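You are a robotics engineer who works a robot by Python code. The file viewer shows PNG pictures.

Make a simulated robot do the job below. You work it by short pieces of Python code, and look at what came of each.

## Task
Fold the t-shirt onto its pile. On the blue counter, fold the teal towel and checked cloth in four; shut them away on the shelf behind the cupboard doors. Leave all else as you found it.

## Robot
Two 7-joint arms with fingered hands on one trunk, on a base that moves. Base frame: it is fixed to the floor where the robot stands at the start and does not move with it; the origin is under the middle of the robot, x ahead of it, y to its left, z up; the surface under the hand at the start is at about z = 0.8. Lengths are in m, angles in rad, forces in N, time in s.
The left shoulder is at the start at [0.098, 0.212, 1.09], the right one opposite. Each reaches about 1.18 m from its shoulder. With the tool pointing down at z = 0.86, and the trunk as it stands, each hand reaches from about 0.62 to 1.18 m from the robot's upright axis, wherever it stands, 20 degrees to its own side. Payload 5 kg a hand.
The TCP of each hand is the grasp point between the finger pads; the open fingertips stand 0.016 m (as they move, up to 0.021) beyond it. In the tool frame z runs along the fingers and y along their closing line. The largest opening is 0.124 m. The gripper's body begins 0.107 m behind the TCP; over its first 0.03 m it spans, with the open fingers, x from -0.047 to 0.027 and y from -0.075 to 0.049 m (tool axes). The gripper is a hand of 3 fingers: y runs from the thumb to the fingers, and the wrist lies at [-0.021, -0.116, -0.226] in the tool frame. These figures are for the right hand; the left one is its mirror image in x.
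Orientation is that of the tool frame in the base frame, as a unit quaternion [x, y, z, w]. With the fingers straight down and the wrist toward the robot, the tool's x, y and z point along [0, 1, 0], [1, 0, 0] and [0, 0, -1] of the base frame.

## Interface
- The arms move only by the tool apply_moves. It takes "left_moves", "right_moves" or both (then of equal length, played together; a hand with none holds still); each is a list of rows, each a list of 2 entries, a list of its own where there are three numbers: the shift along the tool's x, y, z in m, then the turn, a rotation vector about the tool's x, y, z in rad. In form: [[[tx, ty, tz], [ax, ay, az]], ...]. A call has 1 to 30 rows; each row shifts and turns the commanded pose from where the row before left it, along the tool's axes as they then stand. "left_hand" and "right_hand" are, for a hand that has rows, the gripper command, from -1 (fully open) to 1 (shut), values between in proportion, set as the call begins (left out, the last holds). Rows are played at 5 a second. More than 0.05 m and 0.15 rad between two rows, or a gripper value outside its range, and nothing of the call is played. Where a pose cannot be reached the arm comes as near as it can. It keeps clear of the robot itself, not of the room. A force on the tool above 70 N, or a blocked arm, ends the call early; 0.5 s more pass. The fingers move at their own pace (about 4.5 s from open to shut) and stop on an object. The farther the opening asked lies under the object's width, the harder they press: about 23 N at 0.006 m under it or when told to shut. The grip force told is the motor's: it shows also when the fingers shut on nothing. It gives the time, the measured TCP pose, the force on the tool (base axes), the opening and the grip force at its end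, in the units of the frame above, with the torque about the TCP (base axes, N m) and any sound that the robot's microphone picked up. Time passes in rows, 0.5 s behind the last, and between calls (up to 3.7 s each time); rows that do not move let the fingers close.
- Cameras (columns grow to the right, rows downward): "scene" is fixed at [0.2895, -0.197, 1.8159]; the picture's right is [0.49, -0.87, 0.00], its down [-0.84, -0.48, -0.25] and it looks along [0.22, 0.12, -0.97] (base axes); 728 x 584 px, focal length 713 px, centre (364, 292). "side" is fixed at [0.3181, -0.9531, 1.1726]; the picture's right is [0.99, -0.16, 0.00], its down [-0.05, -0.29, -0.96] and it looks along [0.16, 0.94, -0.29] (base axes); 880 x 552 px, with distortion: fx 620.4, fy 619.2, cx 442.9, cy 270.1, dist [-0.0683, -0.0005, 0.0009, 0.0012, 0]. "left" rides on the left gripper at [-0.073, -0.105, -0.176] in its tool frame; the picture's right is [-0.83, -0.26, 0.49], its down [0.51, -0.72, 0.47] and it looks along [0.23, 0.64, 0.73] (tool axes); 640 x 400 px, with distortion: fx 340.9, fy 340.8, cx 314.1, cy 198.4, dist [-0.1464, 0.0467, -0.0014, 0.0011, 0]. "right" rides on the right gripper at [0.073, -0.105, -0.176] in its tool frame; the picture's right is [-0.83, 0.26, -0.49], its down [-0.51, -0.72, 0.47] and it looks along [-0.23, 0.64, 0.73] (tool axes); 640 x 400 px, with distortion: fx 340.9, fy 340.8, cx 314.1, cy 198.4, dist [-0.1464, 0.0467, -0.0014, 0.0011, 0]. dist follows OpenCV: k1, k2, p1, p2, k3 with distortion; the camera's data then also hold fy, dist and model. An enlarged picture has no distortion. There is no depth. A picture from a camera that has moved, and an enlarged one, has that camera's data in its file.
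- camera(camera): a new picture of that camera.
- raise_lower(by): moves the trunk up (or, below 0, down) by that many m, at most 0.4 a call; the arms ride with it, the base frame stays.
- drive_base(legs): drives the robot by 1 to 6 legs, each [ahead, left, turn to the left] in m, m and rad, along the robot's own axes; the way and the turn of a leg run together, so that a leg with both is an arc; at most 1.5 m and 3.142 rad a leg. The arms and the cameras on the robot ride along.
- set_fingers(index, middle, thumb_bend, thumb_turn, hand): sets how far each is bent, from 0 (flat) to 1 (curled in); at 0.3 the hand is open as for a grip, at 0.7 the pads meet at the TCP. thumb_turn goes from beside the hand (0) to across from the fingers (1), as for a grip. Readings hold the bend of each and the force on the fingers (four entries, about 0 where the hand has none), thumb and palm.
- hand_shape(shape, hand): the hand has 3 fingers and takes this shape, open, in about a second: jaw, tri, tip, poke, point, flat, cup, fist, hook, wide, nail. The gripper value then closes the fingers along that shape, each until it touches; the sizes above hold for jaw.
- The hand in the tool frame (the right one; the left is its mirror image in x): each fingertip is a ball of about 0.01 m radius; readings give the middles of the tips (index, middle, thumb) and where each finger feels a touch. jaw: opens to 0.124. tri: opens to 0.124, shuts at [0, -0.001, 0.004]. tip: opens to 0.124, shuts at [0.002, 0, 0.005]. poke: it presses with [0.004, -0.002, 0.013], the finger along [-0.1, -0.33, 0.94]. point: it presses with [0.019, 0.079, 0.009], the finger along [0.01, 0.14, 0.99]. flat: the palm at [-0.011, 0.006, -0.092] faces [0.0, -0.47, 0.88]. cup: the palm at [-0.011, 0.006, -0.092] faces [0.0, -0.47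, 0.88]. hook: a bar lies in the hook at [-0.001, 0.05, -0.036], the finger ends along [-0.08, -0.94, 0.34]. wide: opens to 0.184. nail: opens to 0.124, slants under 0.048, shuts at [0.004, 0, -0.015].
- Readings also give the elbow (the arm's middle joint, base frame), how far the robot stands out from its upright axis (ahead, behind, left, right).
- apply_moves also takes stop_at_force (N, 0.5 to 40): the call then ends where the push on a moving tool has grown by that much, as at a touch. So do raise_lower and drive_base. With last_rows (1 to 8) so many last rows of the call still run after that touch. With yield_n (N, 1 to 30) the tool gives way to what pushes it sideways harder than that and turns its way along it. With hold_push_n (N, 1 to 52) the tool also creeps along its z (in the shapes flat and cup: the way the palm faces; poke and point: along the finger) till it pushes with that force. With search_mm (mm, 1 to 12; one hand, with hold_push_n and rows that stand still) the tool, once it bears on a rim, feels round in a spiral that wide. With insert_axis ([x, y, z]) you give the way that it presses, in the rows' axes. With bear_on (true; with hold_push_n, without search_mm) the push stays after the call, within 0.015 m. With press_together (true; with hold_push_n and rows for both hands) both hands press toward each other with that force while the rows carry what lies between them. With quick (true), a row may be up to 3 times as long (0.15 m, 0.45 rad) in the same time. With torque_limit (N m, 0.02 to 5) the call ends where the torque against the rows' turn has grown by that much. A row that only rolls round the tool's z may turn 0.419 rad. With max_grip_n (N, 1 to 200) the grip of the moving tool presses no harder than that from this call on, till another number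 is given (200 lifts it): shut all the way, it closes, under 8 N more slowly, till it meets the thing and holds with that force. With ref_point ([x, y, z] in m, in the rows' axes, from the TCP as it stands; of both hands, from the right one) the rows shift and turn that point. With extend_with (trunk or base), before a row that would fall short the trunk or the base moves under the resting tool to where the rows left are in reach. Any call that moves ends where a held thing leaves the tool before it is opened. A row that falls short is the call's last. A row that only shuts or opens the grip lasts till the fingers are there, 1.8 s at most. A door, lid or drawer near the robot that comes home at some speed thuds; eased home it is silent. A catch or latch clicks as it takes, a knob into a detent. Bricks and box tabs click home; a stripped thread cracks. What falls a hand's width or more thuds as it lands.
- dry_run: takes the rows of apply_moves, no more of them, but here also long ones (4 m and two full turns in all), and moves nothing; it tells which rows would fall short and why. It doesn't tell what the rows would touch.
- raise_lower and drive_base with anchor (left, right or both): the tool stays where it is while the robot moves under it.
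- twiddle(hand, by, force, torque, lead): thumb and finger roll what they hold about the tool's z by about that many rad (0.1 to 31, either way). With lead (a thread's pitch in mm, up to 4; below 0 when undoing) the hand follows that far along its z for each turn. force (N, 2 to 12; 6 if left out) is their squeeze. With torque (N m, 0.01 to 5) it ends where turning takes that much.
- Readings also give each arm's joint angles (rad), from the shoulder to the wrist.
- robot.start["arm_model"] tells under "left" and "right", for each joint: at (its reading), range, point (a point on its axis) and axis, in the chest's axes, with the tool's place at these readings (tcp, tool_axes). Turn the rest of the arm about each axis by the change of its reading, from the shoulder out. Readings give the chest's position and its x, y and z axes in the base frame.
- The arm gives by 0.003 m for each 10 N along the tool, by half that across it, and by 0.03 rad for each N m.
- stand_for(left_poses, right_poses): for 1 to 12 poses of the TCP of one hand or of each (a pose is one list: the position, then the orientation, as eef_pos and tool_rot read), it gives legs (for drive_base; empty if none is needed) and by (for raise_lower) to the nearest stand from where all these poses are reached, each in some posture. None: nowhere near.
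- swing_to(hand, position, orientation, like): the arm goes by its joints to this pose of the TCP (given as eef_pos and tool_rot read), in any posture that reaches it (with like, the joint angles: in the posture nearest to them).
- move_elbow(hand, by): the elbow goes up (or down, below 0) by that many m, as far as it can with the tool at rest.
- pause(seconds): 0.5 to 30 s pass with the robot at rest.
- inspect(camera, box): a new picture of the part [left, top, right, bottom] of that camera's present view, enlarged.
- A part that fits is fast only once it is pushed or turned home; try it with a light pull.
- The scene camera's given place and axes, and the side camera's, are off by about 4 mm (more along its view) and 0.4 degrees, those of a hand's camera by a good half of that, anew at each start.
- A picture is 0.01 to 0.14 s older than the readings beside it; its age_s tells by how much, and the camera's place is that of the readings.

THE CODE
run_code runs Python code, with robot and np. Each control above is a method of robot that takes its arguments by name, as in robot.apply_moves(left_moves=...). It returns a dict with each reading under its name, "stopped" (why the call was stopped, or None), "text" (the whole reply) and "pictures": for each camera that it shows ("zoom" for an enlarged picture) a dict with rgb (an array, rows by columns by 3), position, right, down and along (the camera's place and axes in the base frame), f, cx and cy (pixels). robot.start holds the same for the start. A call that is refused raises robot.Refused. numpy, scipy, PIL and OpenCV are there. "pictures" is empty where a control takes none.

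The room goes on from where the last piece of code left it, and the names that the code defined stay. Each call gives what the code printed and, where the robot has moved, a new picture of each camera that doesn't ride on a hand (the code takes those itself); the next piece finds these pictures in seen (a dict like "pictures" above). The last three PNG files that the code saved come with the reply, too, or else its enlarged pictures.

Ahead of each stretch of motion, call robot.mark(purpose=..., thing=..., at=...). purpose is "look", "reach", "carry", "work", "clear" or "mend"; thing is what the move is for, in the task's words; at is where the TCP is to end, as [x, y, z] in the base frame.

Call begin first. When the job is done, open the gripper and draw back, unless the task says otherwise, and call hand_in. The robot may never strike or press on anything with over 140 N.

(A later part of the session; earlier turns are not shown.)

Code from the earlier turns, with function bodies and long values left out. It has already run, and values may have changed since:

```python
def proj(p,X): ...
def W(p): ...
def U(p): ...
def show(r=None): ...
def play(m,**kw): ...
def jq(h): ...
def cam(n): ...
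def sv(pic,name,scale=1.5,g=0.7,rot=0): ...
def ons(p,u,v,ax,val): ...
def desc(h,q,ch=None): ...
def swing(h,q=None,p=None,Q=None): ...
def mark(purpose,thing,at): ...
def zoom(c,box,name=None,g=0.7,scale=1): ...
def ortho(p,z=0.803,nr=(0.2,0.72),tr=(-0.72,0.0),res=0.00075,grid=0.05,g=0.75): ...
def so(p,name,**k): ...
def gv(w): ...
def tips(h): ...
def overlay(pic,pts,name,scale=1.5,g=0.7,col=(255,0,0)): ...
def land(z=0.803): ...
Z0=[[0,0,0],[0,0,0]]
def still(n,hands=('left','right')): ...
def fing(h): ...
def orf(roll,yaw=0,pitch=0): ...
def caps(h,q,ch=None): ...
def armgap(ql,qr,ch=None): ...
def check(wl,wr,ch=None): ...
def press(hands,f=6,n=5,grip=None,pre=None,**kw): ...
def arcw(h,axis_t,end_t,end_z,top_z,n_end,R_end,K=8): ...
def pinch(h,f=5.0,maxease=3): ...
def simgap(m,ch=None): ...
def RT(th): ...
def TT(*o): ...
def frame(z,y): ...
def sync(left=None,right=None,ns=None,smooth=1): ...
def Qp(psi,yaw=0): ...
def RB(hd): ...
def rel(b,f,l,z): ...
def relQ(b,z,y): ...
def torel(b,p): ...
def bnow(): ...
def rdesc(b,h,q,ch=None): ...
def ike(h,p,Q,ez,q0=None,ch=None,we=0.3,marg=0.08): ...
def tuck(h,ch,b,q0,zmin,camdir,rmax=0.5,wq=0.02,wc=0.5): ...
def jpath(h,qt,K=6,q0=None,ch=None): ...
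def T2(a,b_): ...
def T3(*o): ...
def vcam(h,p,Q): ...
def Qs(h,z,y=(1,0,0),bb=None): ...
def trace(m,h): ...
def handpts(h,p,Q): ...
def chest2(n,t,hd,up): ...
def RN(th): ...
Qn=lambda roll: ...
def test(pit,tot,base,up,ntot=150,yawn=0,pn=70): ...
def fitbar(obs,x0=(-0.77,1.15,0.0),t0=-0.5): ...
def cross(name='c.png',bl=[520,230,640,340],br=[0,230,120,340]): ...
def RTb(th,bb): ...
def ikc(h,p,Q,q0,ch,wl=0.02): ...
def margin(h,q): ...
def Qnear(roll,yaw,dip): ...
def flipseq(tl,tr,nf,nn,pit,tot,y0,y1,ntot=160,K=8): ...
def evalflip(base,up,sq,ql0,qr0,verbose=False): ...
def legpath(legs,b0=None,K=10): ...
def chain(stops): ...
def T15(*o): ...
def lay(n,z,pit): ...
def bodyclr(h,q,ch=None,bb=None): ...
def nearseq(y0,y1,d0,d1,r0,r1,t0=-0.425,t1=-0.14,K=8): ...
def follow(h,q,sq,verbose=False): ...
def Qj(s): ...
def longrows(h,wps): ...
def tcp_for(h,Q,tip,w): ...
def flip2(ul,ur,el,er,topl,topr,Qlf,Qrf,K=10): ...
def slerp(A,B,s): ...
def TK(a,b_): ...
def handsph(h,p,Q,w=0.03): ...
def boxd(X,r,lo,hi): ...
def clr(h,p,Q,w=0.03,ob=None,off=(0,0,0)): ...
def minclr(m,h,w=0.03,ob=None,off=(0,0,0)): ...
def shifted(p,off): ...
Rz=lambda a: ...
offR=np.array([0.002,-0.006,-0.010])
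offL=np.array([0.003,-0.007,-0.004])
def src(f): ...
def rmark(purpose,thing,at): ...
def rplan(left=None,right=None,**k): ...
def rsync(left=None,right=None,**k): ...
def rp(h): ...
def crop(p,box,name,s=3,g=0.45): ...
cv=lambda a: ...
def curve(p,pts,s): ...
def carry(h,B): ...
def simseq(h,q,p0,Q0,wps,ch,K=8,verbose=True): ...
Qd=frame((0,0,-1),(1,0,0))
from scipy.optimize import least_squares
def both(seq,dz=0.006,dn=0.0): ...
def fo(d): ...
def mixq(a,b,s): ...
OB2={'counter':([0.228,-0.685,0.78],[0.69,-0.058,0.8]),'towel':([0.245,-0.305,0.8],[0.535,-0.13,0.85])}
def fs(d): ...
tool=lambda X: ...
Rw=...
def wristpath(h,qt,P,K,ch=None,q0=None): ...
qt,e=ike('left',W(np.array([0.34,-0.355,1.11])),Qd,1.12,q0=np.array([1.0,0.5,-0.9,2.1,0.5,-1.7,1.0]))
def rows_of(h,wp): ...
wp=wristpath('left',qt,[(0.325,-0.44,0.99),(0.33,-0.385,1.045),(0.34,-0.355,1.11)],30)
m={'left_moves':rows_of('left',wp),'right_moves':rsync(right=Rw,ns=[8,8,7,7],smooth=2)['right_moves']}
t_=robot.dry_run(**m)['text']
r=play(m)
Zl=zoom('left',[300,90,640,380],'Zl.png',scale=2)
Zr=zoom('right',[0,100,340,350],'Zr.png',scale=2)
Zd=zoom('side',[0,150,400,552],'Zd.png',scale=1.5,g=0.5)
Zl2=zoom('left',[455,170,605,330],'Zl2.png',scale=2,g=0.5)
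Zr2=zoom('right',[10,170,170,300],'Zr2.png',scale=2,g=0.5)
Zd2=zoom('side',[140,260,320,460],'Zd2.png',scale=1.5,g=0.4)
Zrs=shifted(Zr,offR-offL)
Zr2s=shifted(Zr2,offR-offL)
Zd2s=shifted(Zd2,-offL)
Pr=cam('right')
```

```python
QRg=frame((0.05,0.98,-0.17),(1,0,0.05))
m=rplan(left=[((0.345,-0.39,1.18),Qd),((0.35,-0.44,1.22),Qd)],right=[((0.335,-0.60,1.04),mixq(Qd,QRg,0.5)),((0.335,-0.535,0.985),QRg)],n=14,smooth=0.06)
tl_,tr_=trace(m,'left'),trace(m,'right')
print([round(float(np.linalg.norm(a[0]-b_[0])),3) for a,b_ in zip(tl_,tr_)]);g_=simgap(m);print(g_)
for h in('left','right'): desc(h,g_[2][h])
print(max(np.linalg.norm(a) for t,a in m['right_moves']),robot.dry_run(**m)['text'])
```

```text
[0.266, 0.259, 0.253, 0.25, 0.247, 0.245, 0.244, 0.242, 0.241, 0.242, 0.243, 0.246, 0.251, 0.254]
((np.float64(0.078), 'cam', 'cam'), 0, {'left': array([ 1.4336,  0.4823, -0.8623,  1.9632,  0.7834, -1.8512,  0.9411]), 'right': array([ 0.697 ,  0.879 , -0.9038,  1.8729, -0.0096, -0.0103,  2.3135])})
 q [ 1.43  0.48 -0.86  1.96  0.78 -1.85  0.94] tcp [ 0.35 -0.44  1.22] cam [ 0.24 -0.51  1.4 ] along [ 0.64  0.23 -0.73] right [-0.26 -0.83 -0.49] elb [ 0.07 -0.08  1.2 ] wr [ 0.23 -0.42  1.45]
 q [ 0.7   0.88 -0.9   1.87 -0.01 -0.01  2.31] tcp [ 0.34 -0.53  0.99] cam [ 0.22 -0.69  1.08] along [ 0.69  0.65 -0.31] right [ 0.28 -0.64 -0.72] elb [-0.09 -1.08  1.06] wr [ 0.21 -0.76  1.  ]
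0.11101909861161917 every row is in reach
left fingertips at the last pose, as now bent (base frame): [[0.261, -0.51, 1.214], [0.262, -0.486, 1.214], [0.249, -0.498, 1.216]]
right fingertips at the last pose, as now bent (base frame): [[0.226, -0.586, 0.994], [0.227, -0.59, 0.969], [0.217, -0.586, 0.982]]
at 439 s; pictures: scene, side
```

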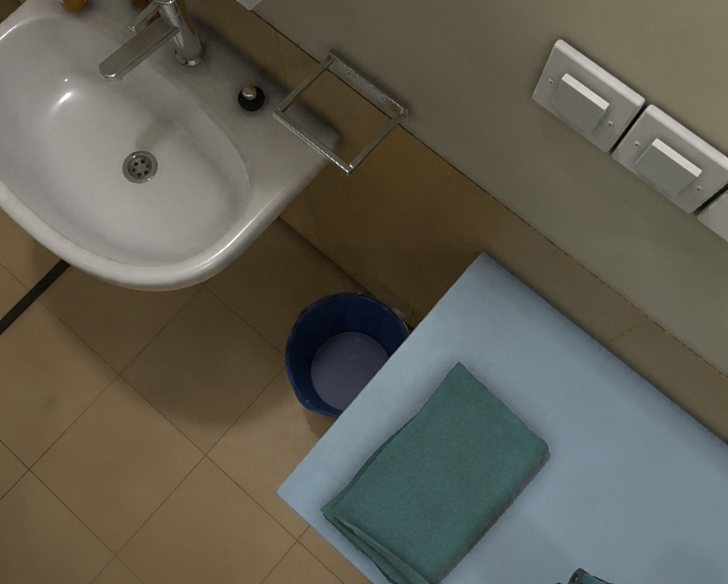

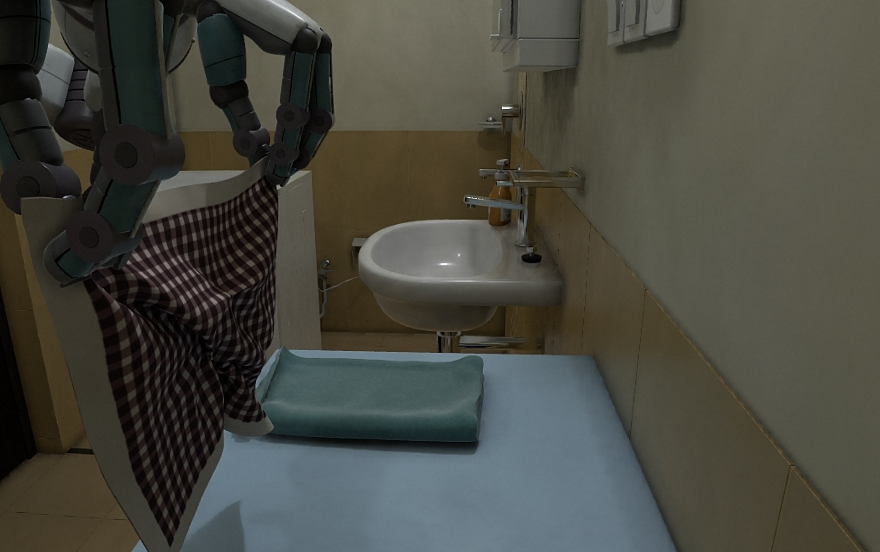

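```python
QRg=frame((0.0,0.87,-0.5),(1,0,0.0))
rmark('mend','checked cloth',(0.335,-0.57,0.93))
m=rplan(left=[((0.345,-0.39,1.18),Qd),((0.35,-0.44,1.22),Qd)],right=[((0.335,-0.60,1.04),mixq(Qd,QRg,0.5)),((0.335,-0.535,0.985),QRg)],n=12,smooth=0.06)
assert 'every row' in robot.dry_run(**m)['text']
r=play(m)
m={'right_moves':[Z0]*3+rplan(right=[((0.335,-0.565,0.985),QRg),((0.335,-0.58,0.935),QRg)],n=5,smooth=0.015)['right_moves']+[Z0]*3}
r=play(m,right_hand=gv(0.032));show(r);print(jq('right'))
Zr=zoom('right',[100,170,400,400],'Zr.png',scale=2)
Zl=zoom('left',[330,220,560,390],'Zl.png',scale=2)
Zd=zoom('side',[100,230,400,530],'Zd.png',scale=1.5,g=0.5)
```

```text
stopped: None | clock 444.7 | sound []
left room [ 0.3502 -0.4398  1.2197] z-ax [-0. -0. -1.] y-ax [ 1. -0. -0.] F [-0.1 -0.3 -0.7] w 0.0 gf 23.2 elb [ 0.07 -0.07  1.22]
right room [ 0.335  -0.5797  0.9347] z-ax [ 0.01  0.87 -0.5 ] y-ax [ 1.   -0.01 -0.  ] F [2.  0.5 2.4] w 0.0326 gf 0.0 elb [-0.03 -1.12  1.18]
base room [-0.3344 -0.5304] 4.9 chest [-0.3198 -0.5308  1.3507] out [0.74, 0.26, 0.51, 0.7]
[ 1.15   1.047 -1.44   1.902  0.145 -0.168  2.243]
at 446 s; pictures: scene, side, Zr.png, Zl.png, Zd.png
```

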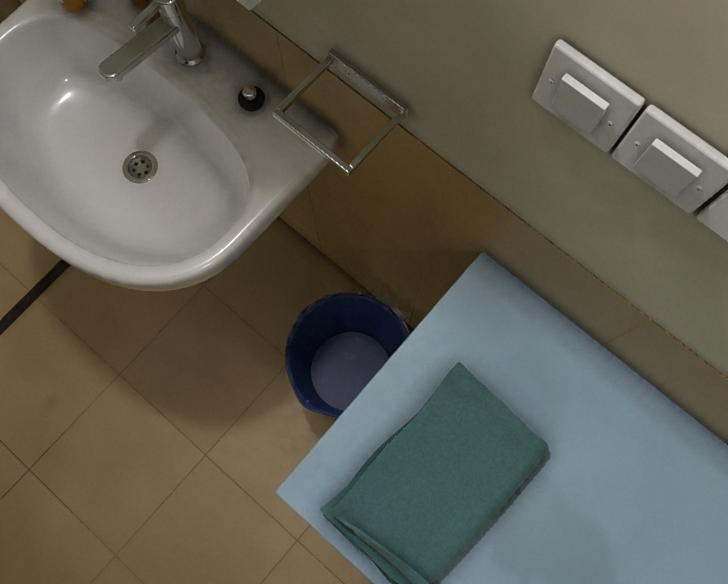

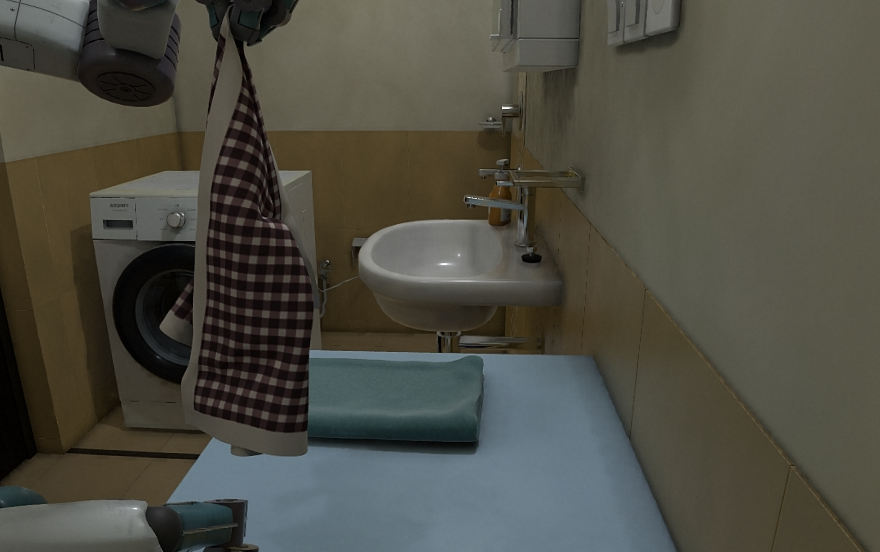

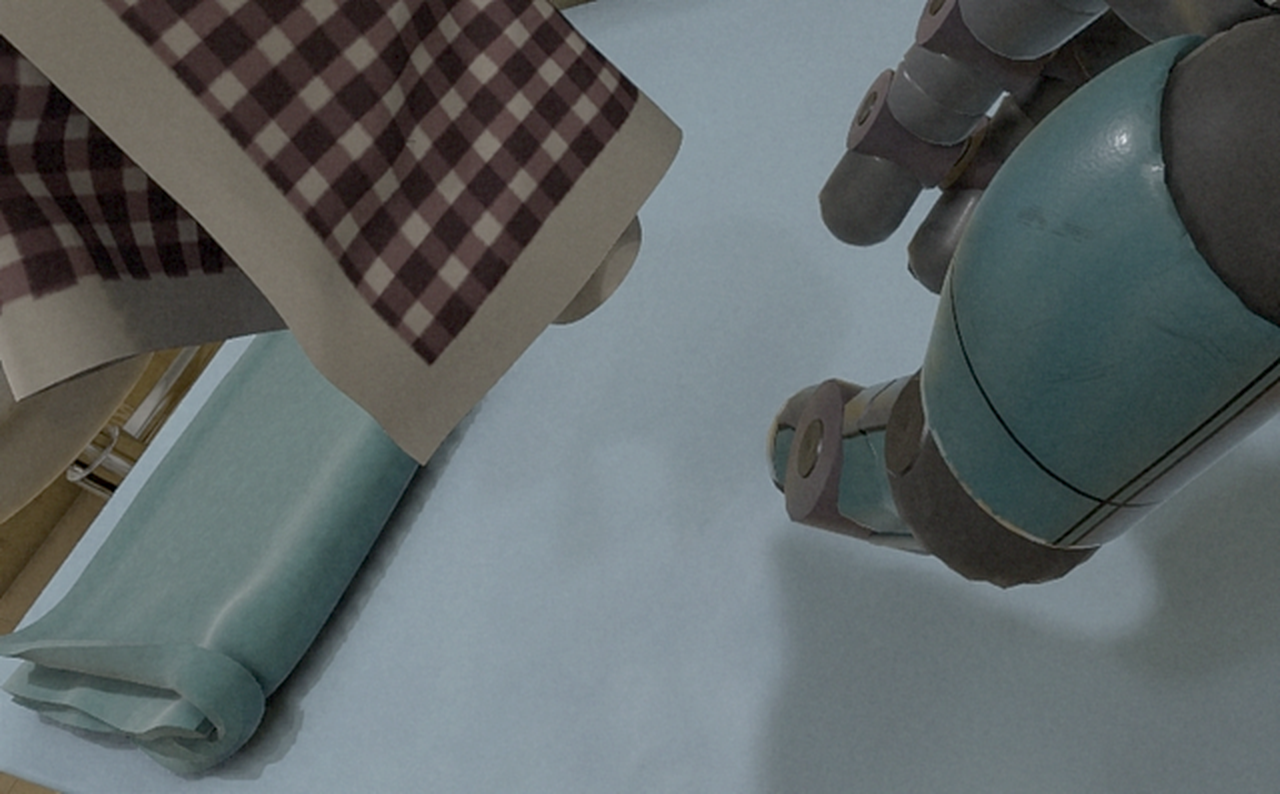

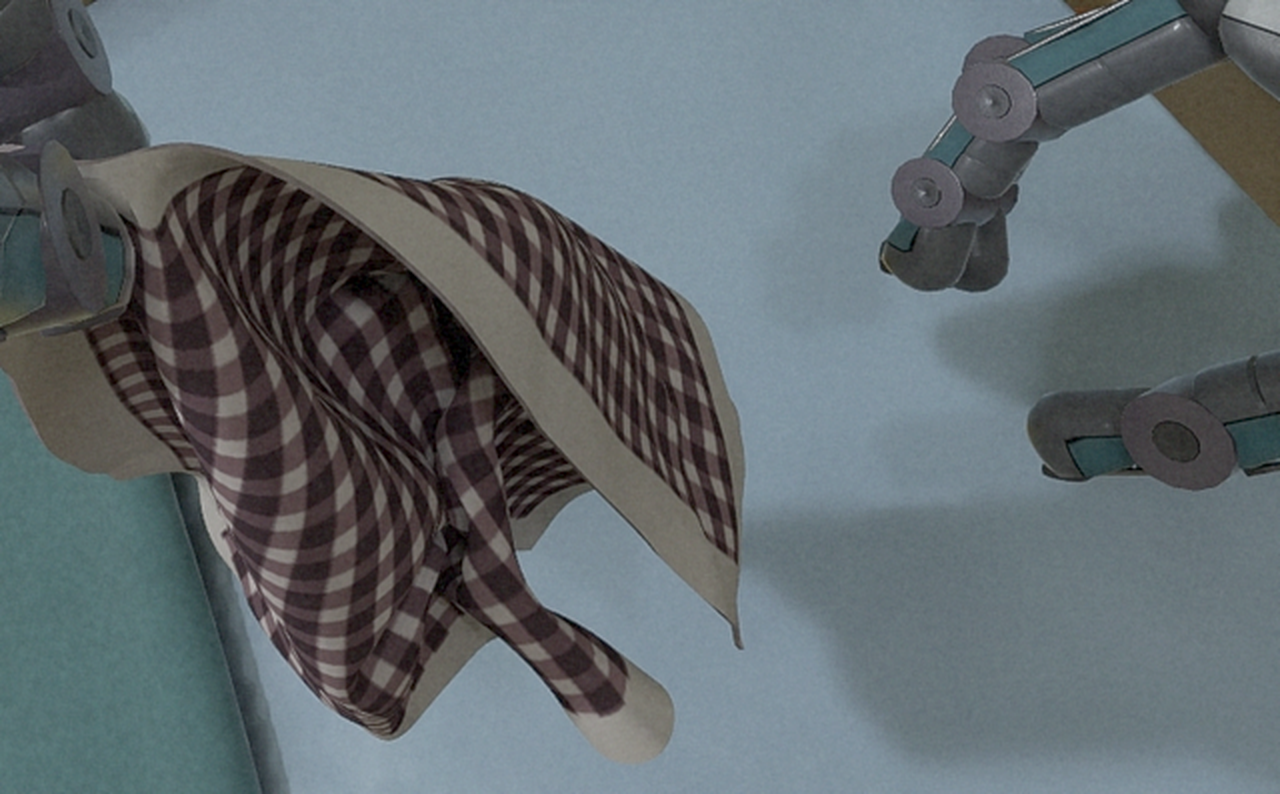

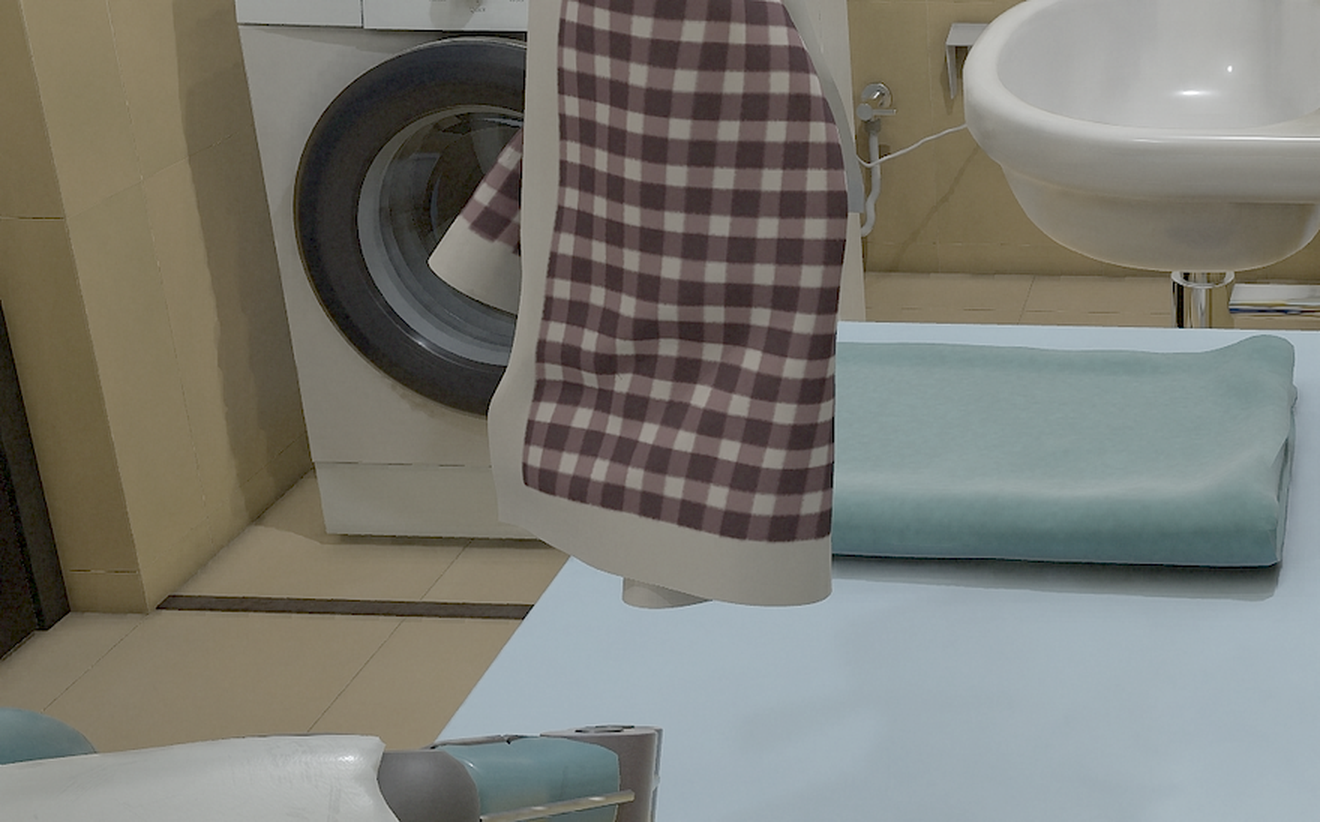

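```python
Zl2=zoom('left',[405,285,495,360],'Zl2.png',scale=2,g=0.5)
obs=np.array([(925,255),(978,262),(1072,432)])/2
def fo(d): return np.r_[(proj(shifted(Zl,d),tips('right'))[0]-obs).ravel(),100*(d[2]-(offL-offR)[2])]
dLR=least_squares(fo,offL-offR).x;print(dLR,fo(dLR).round(1))
Zls=shifted(Zl,dLR);Zl2s=shifted(Zl2,dLR);Zds=shifted(Zd,-offR)
print('A',TT((Zr,422/2,465/2),(Zls,742/2,650/2)),TT((Zr,422/2,465/2),(Zds,498/1.5,518/1.5)))
print('Ain',TT((Zr,431/2,365/2),(Zds,524/1.5,486/1.5)))
print('pleat',TT((Zr,15/2,400/2),(Zds,430/1.5,262/1.5)),TT((Zr,15/2,400/2),(Zls,650/2,762/2)))
print('low lobe',TT((Zr,565/2,324/2),(Zds,626/1.5,603/1.5)))
print('right lobe',TT((Zr,682/2,135/2),(Zds,830/1.5,597/1.5)))
for z in(0.88,0.90,0.92): print(ons(Zls,530/2,549/2,2,z),proj(Zr,W(ons(Zls,530/2,549/2,2,z)))[0]*2,proj(Zds,W(ons(Zls,530/2,549/2,2,z)))[0]*1.5)
```

```text
[-0.0051  0.009   0.014 ] [ 2.   3.4 -6.4 -1.5  3.8 -1.8  0.8]
A (array([ 0.2936, -0.4721,  0.9413]), [0.0036, 0.0036]) (array([ 0.2962, -0.4757,  0.9443]), [0.0008, 0.0008])
Ain (array([ 0.3104, -0.4871,  0.9614]), [0.0004, 0.0004])
pleat (array([ 0.2746, -0.4513,  1.0107]), [0.0005, 0.0005]) (array([ 0.2726, -0.4455,  1.0095]), [0.0029, 0.0029])
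low lobe (array([ 0.3367, -0.4907,  0.9331]), [0.0031, 0.0031])
right lobe (array([ 0.3937, -0.5011,  0.939 ]), [0.0004, 0.0004])
[ 0.3454 -0.4215  0.88  ] [[541.5226 409.5705]] [[751.2493 612.6884]]
[ 0.3415 -0.4246  0.9   ] [[498.719  387.5726]] [[730.9065 562.2637]]
[ 0.3376 -0.4276  0.92  ] [[451.5375 363.3249]] [[709.8639 510.1043]]
at 447 s; pictures: Zl2.png
```

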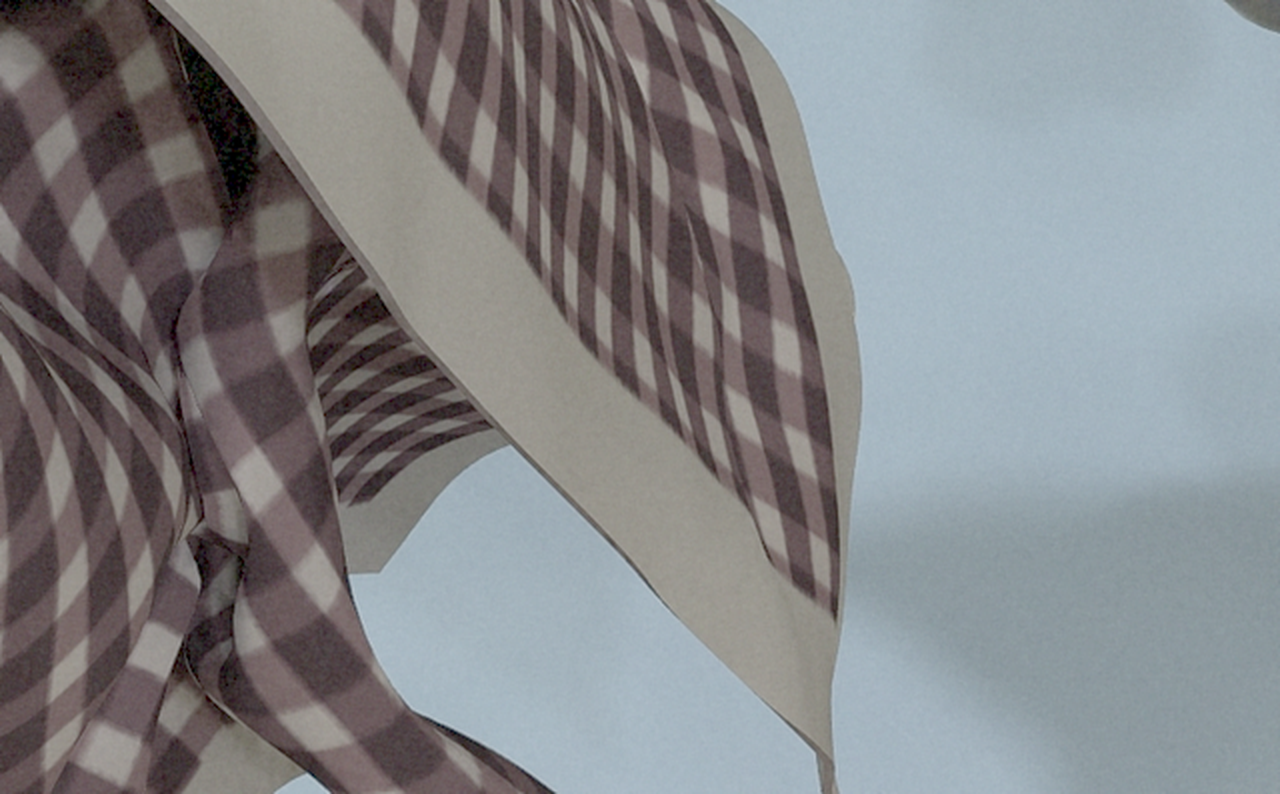

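```python
QLh=frame((0.1,-0.85,-0.52),(0.15,0.53,-0.83))
QRa=frame((0.72,0.55,-0.42),(0.6,-0.8,0.0))
m=rplan(left=[((0.35,-0.43,1.22),QLh)],right=[((0.275,-0.565,0.93),mixq(QRg,QRa,0.6)),((0.25,-0.52,0.925),QRa)],n=15,smooth=0.03)
g_=simgap(m);print(g_)
for h in('left','right'): desc(h,g_[2][h])
print(max(np.linalg.norm(a) for t,a in m['left_moves']),minclr(m,'right',0.03,OB2),robot.dry_run(**m)['text'])
```

```text
((np.float64(0.257), 'fing', 'fing'), 0, {'left': array([ 1.2461,  0.4784, -0.5463,  1.8424,  1.2556, -1.9427,  2.4328]), 'right': array([ 0.5203,  0.6025, -1.0569,  2.1875, -0.6499, -1.3984,  2.616 ])})
 q [ 1.25  0.48 -0.55  1.84  1.26 -1.94  2.43] tcp [ 0.35 -0.43  1.22] cam [ 0.39 -0.34  1.41] along [-0.06 -0.28 -0.96] right [ 0.83 -0.55  0.11] elb [ 0.04 -0.08  1.13] wr [ 0.29 -0.3   1.43]
 q [ 0.52  0.6  -1.06  2.19 -0.65 -1.4   2.62] tcp [ 0.25 -0.52  0.92] cam [ 0.08 -0.51  1.07] along [ 0.84 -0.17 -0.52] right [-0.48 -0.69 -0.55] elb [-0.13 -0.97  0.95] wr [ 0.01 -0.56  1.  ]
0.12759607774492746 {'counter': 0.098, 'towel': 0.196} every row is in reach
left fingertips at the last pose, as now bent (base frame): [[0.266, -0.494, 1.213], [0.242, -0.492, 1.212], [0.254, -0.498, 1.224]]
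right fingertips at the last pose, as now bent (base frame): [[0.16, -0.579, 0.93], [0.152, -0.584, 0.909], [0.132, -0.534, 0.923]]
at 447 s; pictures: scene, side
```

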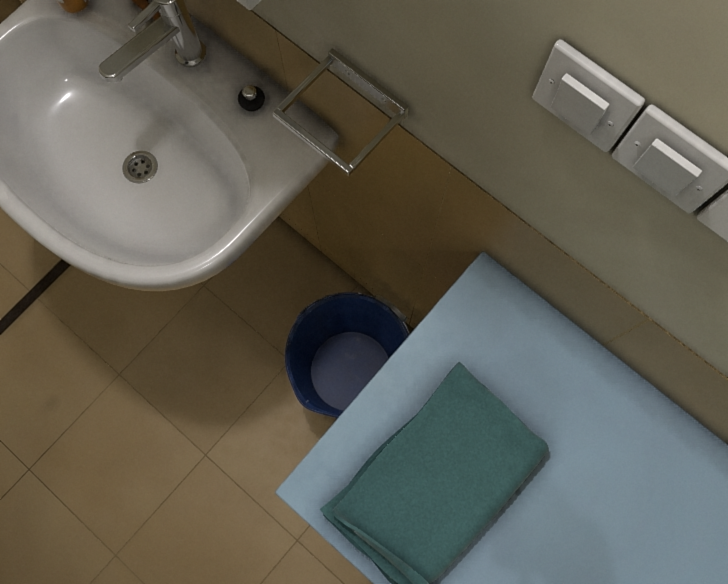

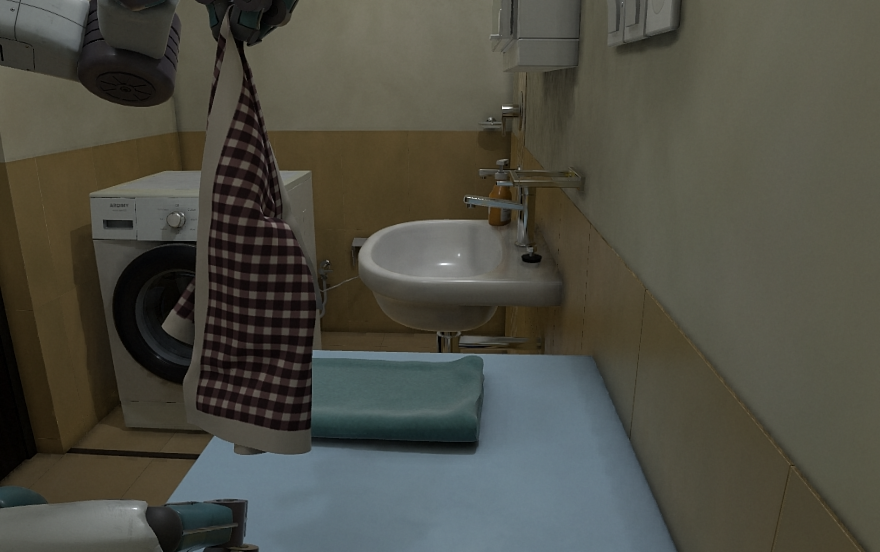

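```python
r=play({k:v+[Z0]*5 for k,v in m.items()});show(r);print(jq('left'),jq('right'))
Zr=zoom('right',[100,130,400,400],'Zr.png',scale=2)
Zl=zoom('left',[330,220,560,390],'Zl.png',scale=2)
Zd=zoom('side',[130,230,430,530],'Zd.png',scale=1.5,g=0.5)
```

```text
stopped: None | clock 451.3 | sound []
left room [ 0.3495 -0.43    1.2202] z-ax [ 0.1  -0.85 -0.52] y-ax [ 0.15  0.53 -0.83] F [-1.9  0.4 -2. ] w 0.0 gf 23.1 elb [ 0.03 -0.02  1.21]
right room [ 0.2494 -0.5203  0.9251] z-ax [ 0.72  0.55 -0.42] y-ax [ 0.61 -0.79 -0.  ] F [0.5 0.8 3.1] w 0.0326 gf 0.1 elb [-0.14 -0.97  0.95]
base room [-0.3344 -0.5304] 4.9 chest [-0.3203 -0.531   1.3511] out [0.75, 0.26, 0.58, 0.55]
[ 1.41   0.651 -0.824  1.843  1.433 -1.71   2.489] [ 0.496  0.593 -1.031  2.189 -0.656 -1.384  2.594]
at 453 s; pictures: scene, side, Zr.png, Zl.png, Zd.png
```

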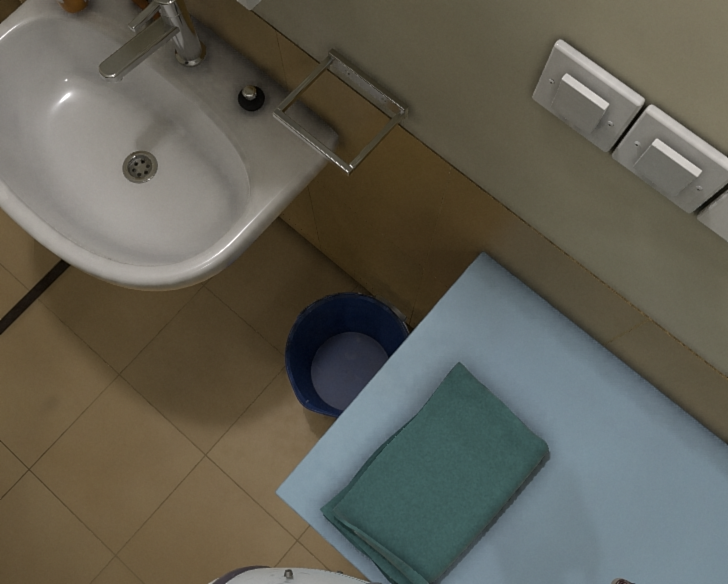

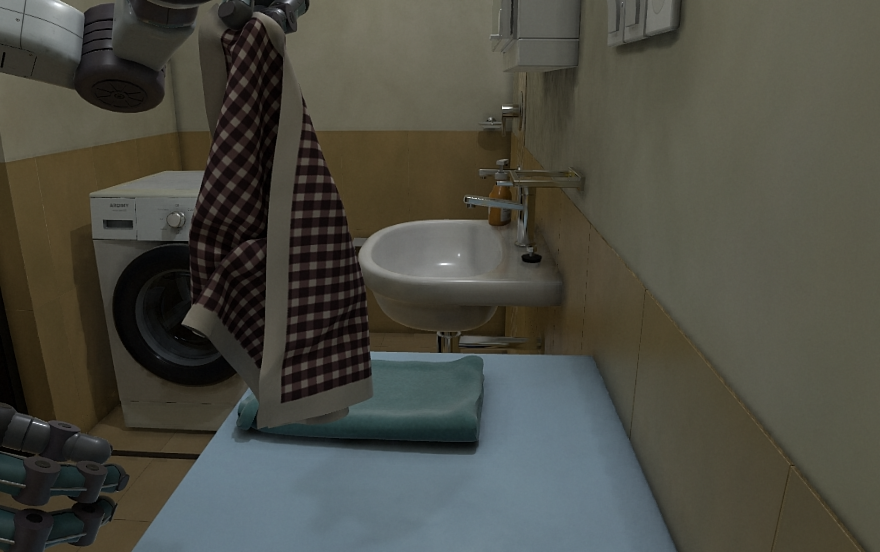

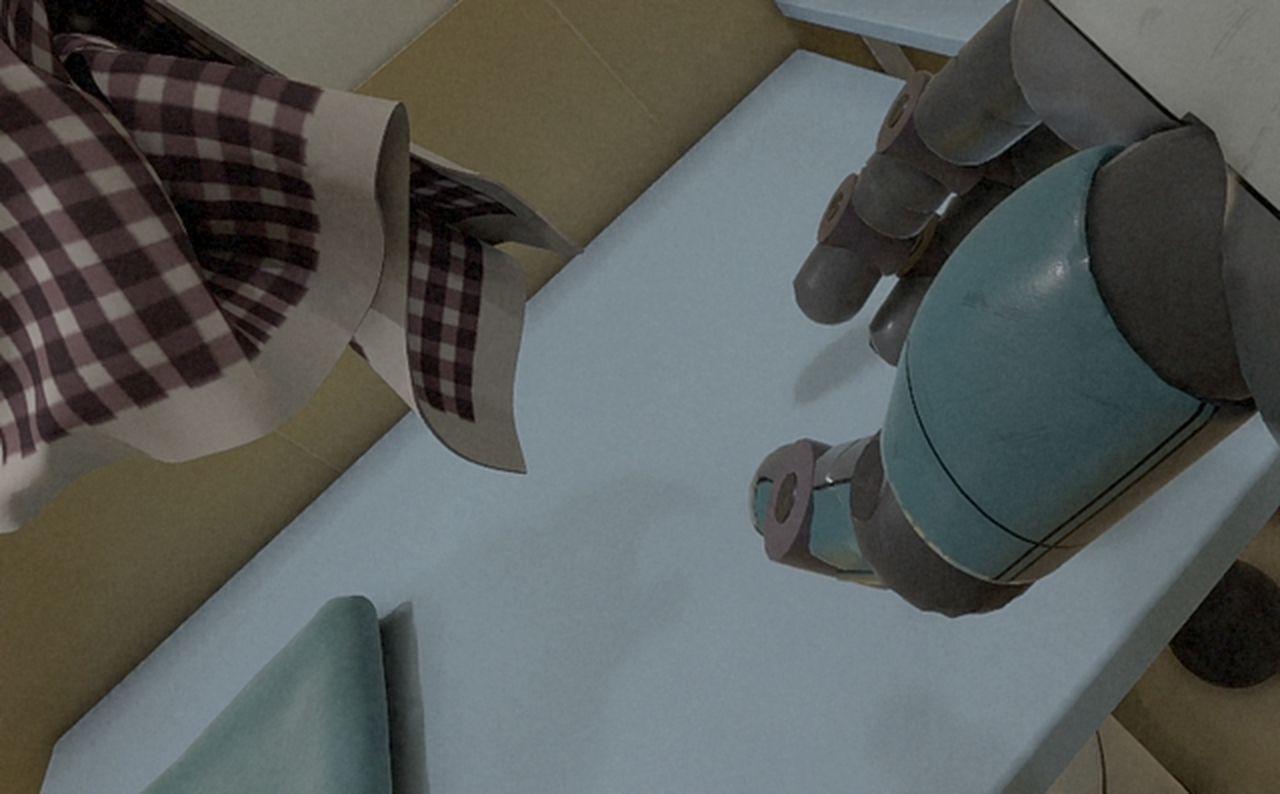

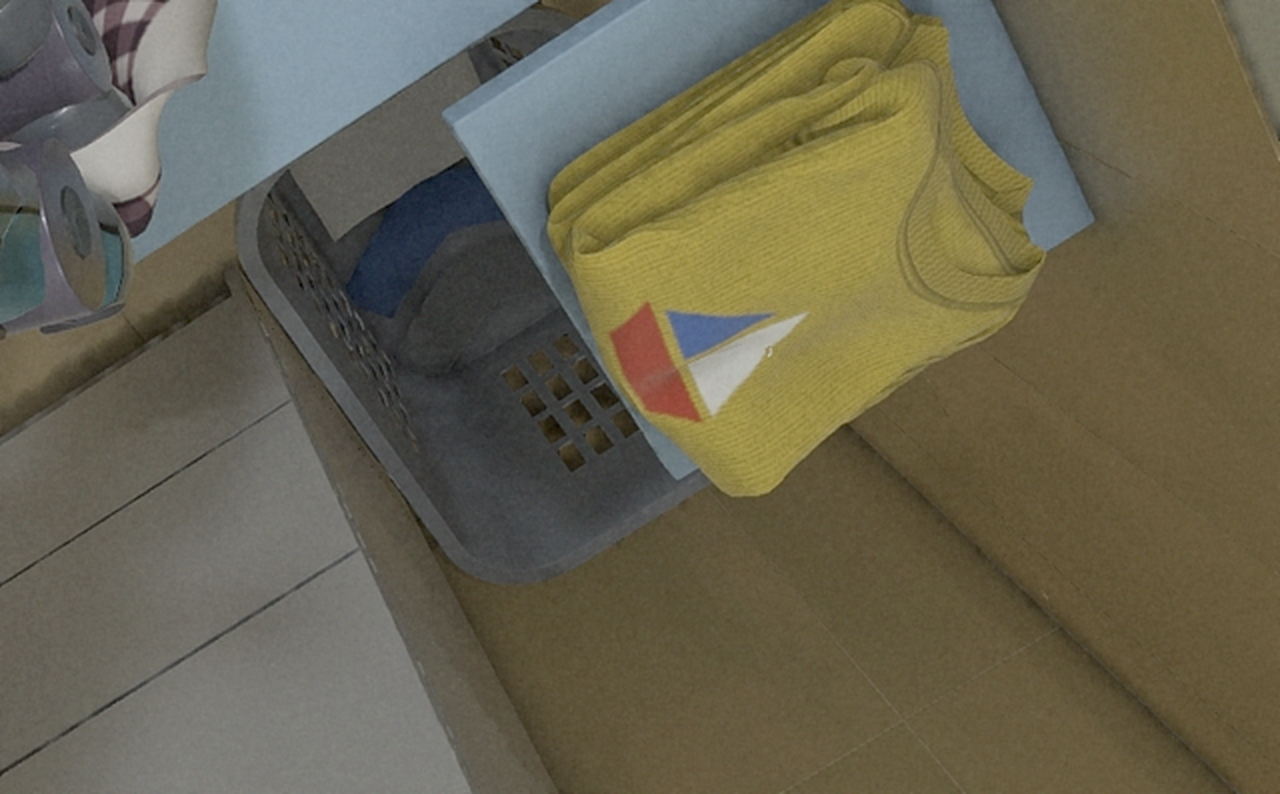

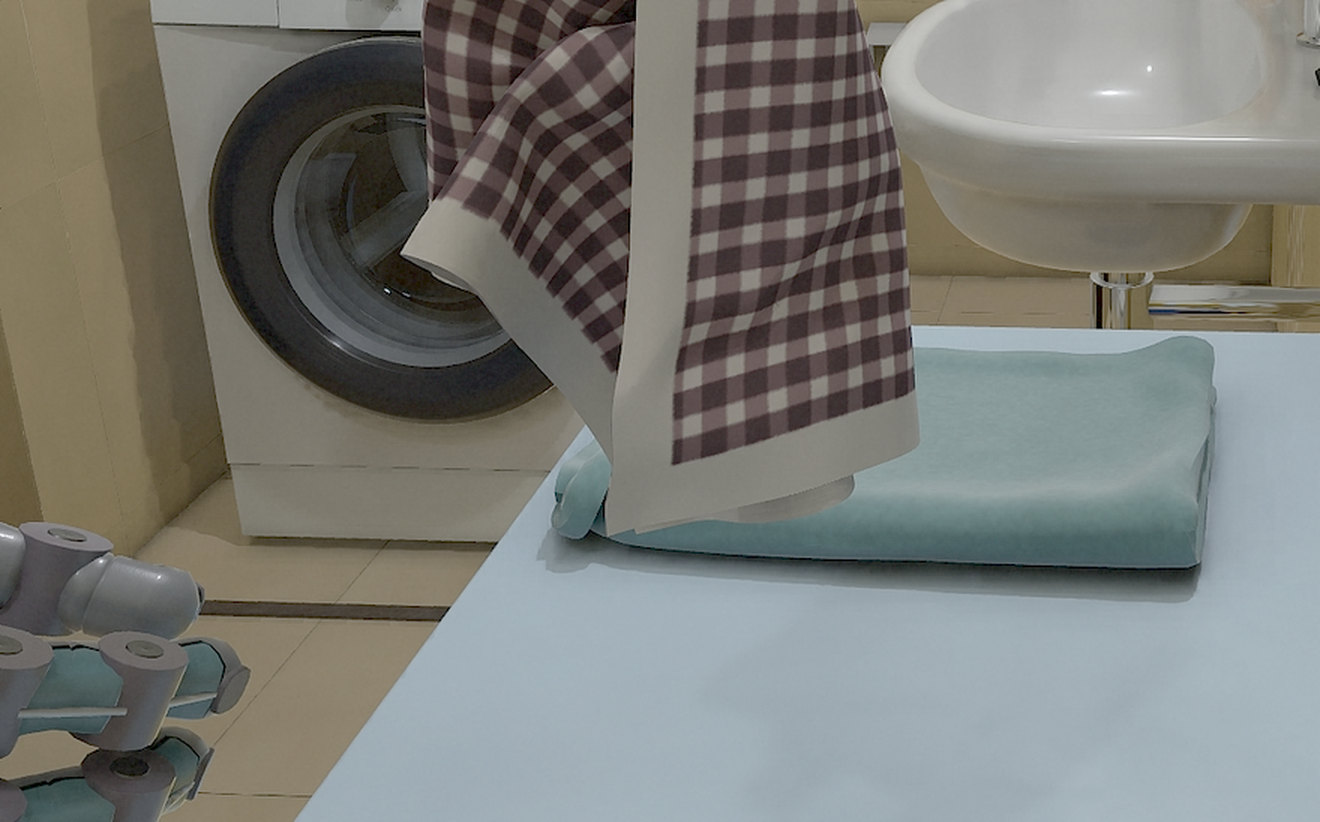

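```python
Zd2=zoom('side',[235,360,385,445],'Zd2.png',scale=1.5,g=0.45)
ti=tips('right')
def fs(d): return np.r_[(proj(shifted(Zd,d),ti[2:3])[0]-np.array([158,603])/1.5).ravel(),100*(d+offR)]
dS=least_squares(fs,-offR).x;print(dS,U(ti),proj(shifted(Zd,dS),ti)[0]*1.5)
Zds=shifted(Zd,dS)
print('A',TT((Zr,583/2,253/2),(Zds,606/1.5,535/1.5)),TT((Zr,517/2,214/2),(Zds,672/1.5,466/1.5)))
print('S',TT((Zr,526/2,473/2),(Zds,637/1.5,533/1.5)))
for u,v in[(526,473),(475,421),(513,400),(525,300),(460,455),(412,390),(408,300)]:
    print((u,v),[(ons(Zr,u/2,v/2,0,n).round(3),(proj(Zds,W(ons(Zr,u/2,v/2,0,n)))[0][0]*1.5).round(0)) for n in(0.34,0.36,0.38,0.40)])
```

```text
[-0.0008  0.0028  0.0041] [[ 0.2717 -0.5367  0.9304]
 [ 0.2641 -0.5424  0.9091]
 [ 0.235  -0.4974  0.9241]] [[207.6549 677.3927]
 [177.5649 766.8557]
 [158.0067 603.0394]]
A (array([ 0.3565, -0.4944,  0.9461]), [0.0007, 0.0007]) (array([ 0.3736, -0.4884,  0.9638]), [0.0012, 0.0012])
S (array([ 0.3434, -0.4345,  0.911 ]), [0.0017, 0.0017])
(526, 473) [(array([ 0.34 , -0.435,  0.915]), array([627., 517.])), (array([ 0.36 , -0.429,  0.903]), array([701., 542.])), (array([ 0.38 , -0.422,  0.891]), array([772., 565.])), (array([ 0.4  , -0.416,  0.879]), array([842., 588.]))]
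(475, 421) [(array([ 0.34 , -0.439,  0.939]), array([615., 450.])), (array([ 0.36 , -0.433,  0.93 ]), array([691., 471.])), (array([ 0.38 , -0.427,  0.92 ]), array([764., 491.])), (array([ 0.4  , -0.421,  0.91 ]), array([834., 510.]))]
(513, 400) [(array([ 0.34 , -0.45 ,  0.936]), array([604., 481.])), (array([ 0.36 , -0.445,  0.925]), array([680., 504.])), (array([ 0.38 , -0.44 ,  0.915]), array([754., 526.])), (array([ 0.4  , -0.435,  0.905]), array([826., 548.]))]
(525, 300) [(array([ 0.34 , -0.474,  0.956]), array([568., 459.])), (array([ 0.36 , -0.471,  0.947]), array([647., 482.])), (array([ 0.38 , -0.468,  0.939]), array([725., 505.])), (array([ 0.4  , -0.465,  0.93 ]), array([800., 528.]))]
(460, 455) [(array([ 0.34 , -0.428,  0.935]), array([628., 446.])), (array([ 0.36 , -0.422,  0.925]), array([702., 466.])), (array([ 0.38 , -0.415,  0.915]), array([773., 486.])), (array([ 0.4  , -0.408,  0.905]), array([843., 505.]))]
(412, 390) [(array([ 0.34 , -0.436,  0.96 ]), array([613., 381.])), (array([ 0.36 , -0.429,  0.952]), array([688., 398.])), (array([ 0.38 , -0.423,  0.944]), array([761., 414.])), (array([ 0.4  , -0.417,  0.936]), array([832., 430.]))]
(408, 300) [(array([ 0.34 , -0.454,  0.98 ]), array([585., 347.])), (array([ 0.36 , -0.45 ,  0.973]), array([663., 363.])), (array([ 0.38 , -0.445,  0.967]), array([739., 378.])), (array([ 0.4 , -0.44,  0.96]), array([813., 392.]))]
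at 457 s; pictures: Zd2.png
```

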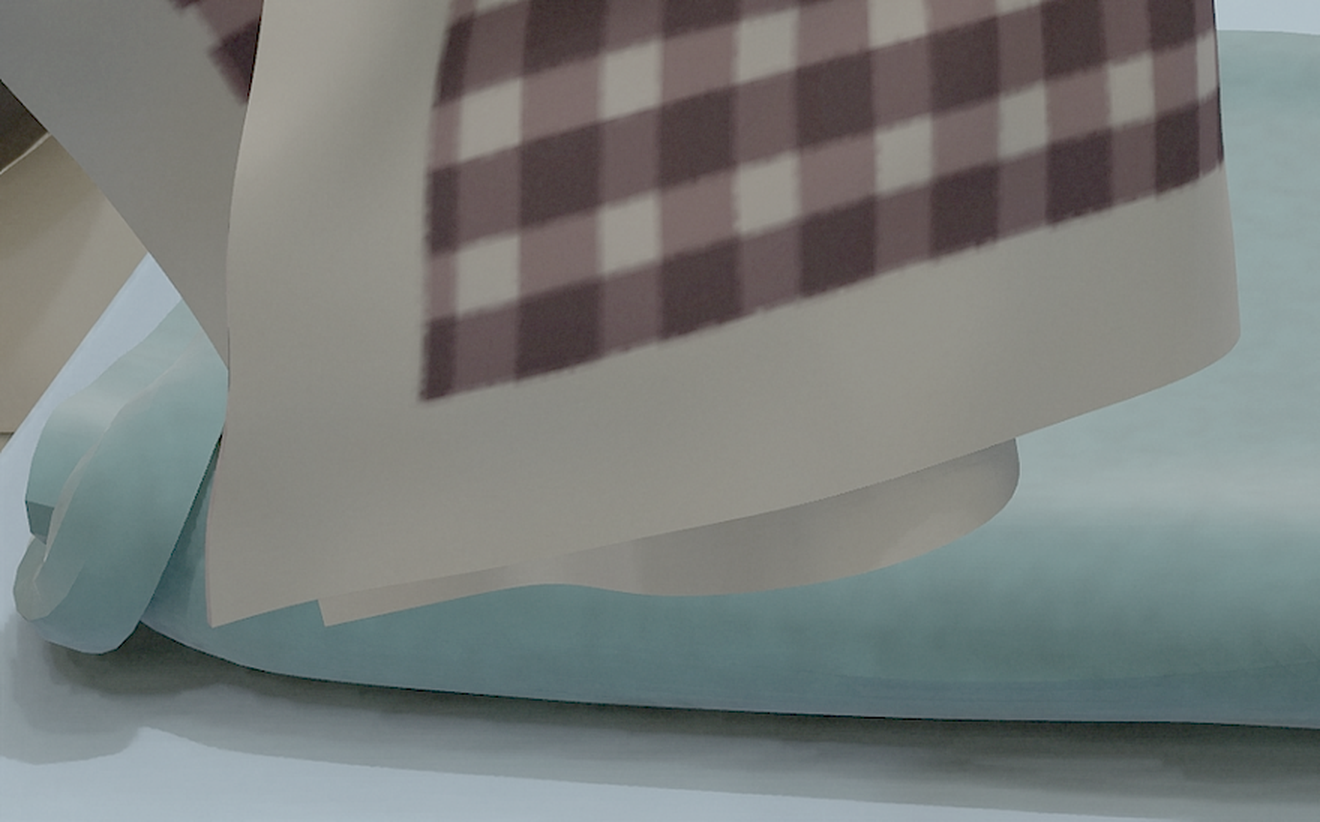

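```python
def Qr_(yaw,dip): 
    a,d=np.radians([yaw,dip]);return frame((np.cos(a)*np.cos(d),np.sin(a)*np.cos(d),-np.sin(d)),(np.sin(a),-np.cos(a),0))
for yaw,dip in((15,15),(5,15),(5,25),(-5,20)):
    Q=Qr_(yaw,dip)
    m=rplan(right=[((0.275,-0.455,0.935),mixq(QRa,Q,0.8)),((0.305,-0.434,0.938),Q),((0.352,-0.435,0.934),Q)],step=0.025,smooth=0.012)
    g_=simgap(m);print(yaw,dip,g_[0],end='');desc('right',g_[2]['right']);print(robot.dry_run(**m)['text'][:150])
```

```text
15 15 (np.float64(0.192), 'fing', 'cam') q [ 0.62  0.17 -1.01  1.74 -0.95 -1.59  2.76] tcp [ 0.35 -0.44  0.93] cam [ 0.18 -0.37  1.05] along [ 0.79 -0.45 -0.41] right [-0.6  -0.43 -0.67] elb [-0.09 -0.77  0.91] wr [ 0.11 -0.38  0.97]
every row is in reach
right fingertips at the last pose, as now bent (base frame): [[0.268, -0.522, 0.94], [0.262, -0.522, 0.918], [0.26, -0.469, 0.93
5 15 (np.float64(0.19), 'palm', 'cam') q [ 0.63  0.07 -0.99  1.64 -1.03 -1.73  2.79] tcp [ 0.35 -0.44  0.93] cam [ 0.19 -0.34  1.05] along [ 0.7  -0.58 -0.41] right [-0.66 -0.32 -0.67] elb [-0.09 -0.73  0.91] wr [ 0.12 -0.34  0.97]
every row is in reach
right fingertips at the last pose, as now bent (base frame): [[0.263, -0.523, 0.94], [0.257, -0.522, 0.918], [0.265, -0.47, 0.93
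5 25 (np.float64(0.157), 'palm', 'cam') q [ 0.66  0.06 -0.96  1.69 -0.9  -1.8   2.64] tcp [ 0.35 -0.44  0.93] cam [ 0.21 -0.34  1.07] along [ 0.62 -0.59 -0.52] right [-0.77 -0.33 -0.55] elb [-0.07 -0.72  0.91] wr [ 0.13 -0.34  1.01]
every row is in reach
right fingertips at the last pose, as now bent (base frame): [[0.264, -0.523, 0.939], [0.254, -0.522, 0.918], [0.265, -0.47, 0.9
-5 20 (np.float64(0.165), 'palm', 'cam') q [ 0.67 -0.03 -0.94  1.55 -1.03 -1.89  2.75] tcp [ 0.35 -0.44  0.93] cam [ 0.22 -0.32  1.06] along [ 0.55 -0.69 -0.47] right [-0.76 -0.19 -0.61] elb [-0.08 -0.68  0.92] wr [ 0.14 -0.3   0.99]
every row is in reach
right fingertips at the last pose, as now bent (base frame): [[0.259, -0.523, 0.939], [0.251, -0.521, 0.918], [0.269, -0.471, 0.
at 458 s; pictures: scene, side
```

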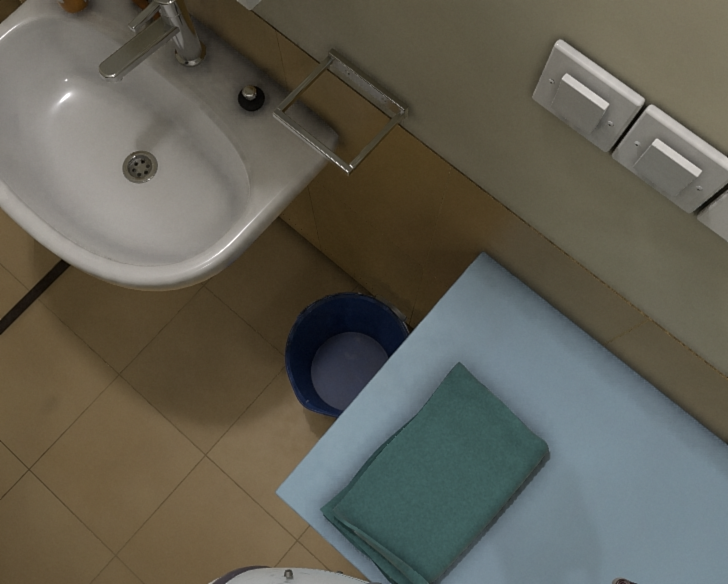

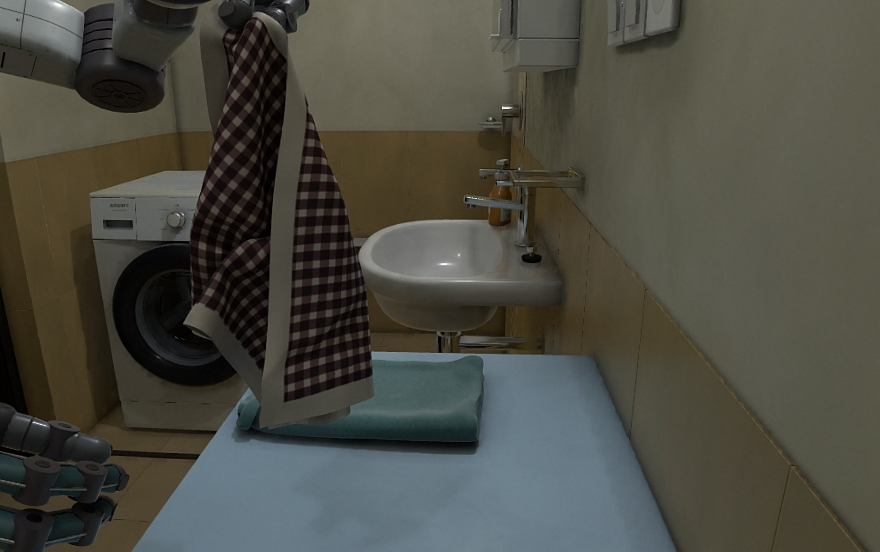

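```python
QS=Qr_(3,15)
rmark('mend','checked cloth',(0.352,-0.435,0.934))
m=rplan(right=[((0.275,-0.455,0.935),mixq(QRa,QS,0.8)),((0.305,-0.434,0.938),QS)],step=0.025,smooth=0.012)
r=play(m);show(r)
Zr2=zoom('right',[160,170,360,380],'Zr2.png',scale=2)
Zd=zoom('side',[160,300,400,480],'Zd.png',scale=1.5,g=0.5)
```

```text
stopped: None | clock 461.1 | sound []
left room [ 0.3495 -0.4298  1.2201] z-ax [ 0.1  -0.85 -0.52] y-ax [ 0.15  0.53 -0.83] F [-1.7  0.4 -2.1] w 0.0 gf 23.0 elb [ 0.03 -0.02  1.21]
right room [ 0.3052 -0.4332  0.9384] z-ax [ 0.96  0.05 -0.26] y-ax [ 0.05 -1.   -0.  ] F [0.7 2.3 3.3] w 0.0326 gf 0.1 elb [-0.13 -0.71  0.89]
base room [-0.3344 -0.5304] 4.9 chest [-0.3199 -0.5308  1.3507] out [0.75, 0.26, 0.58, 0.3]
at 461 s; pictures: scene, side, Zr2.png, Zd.png
```

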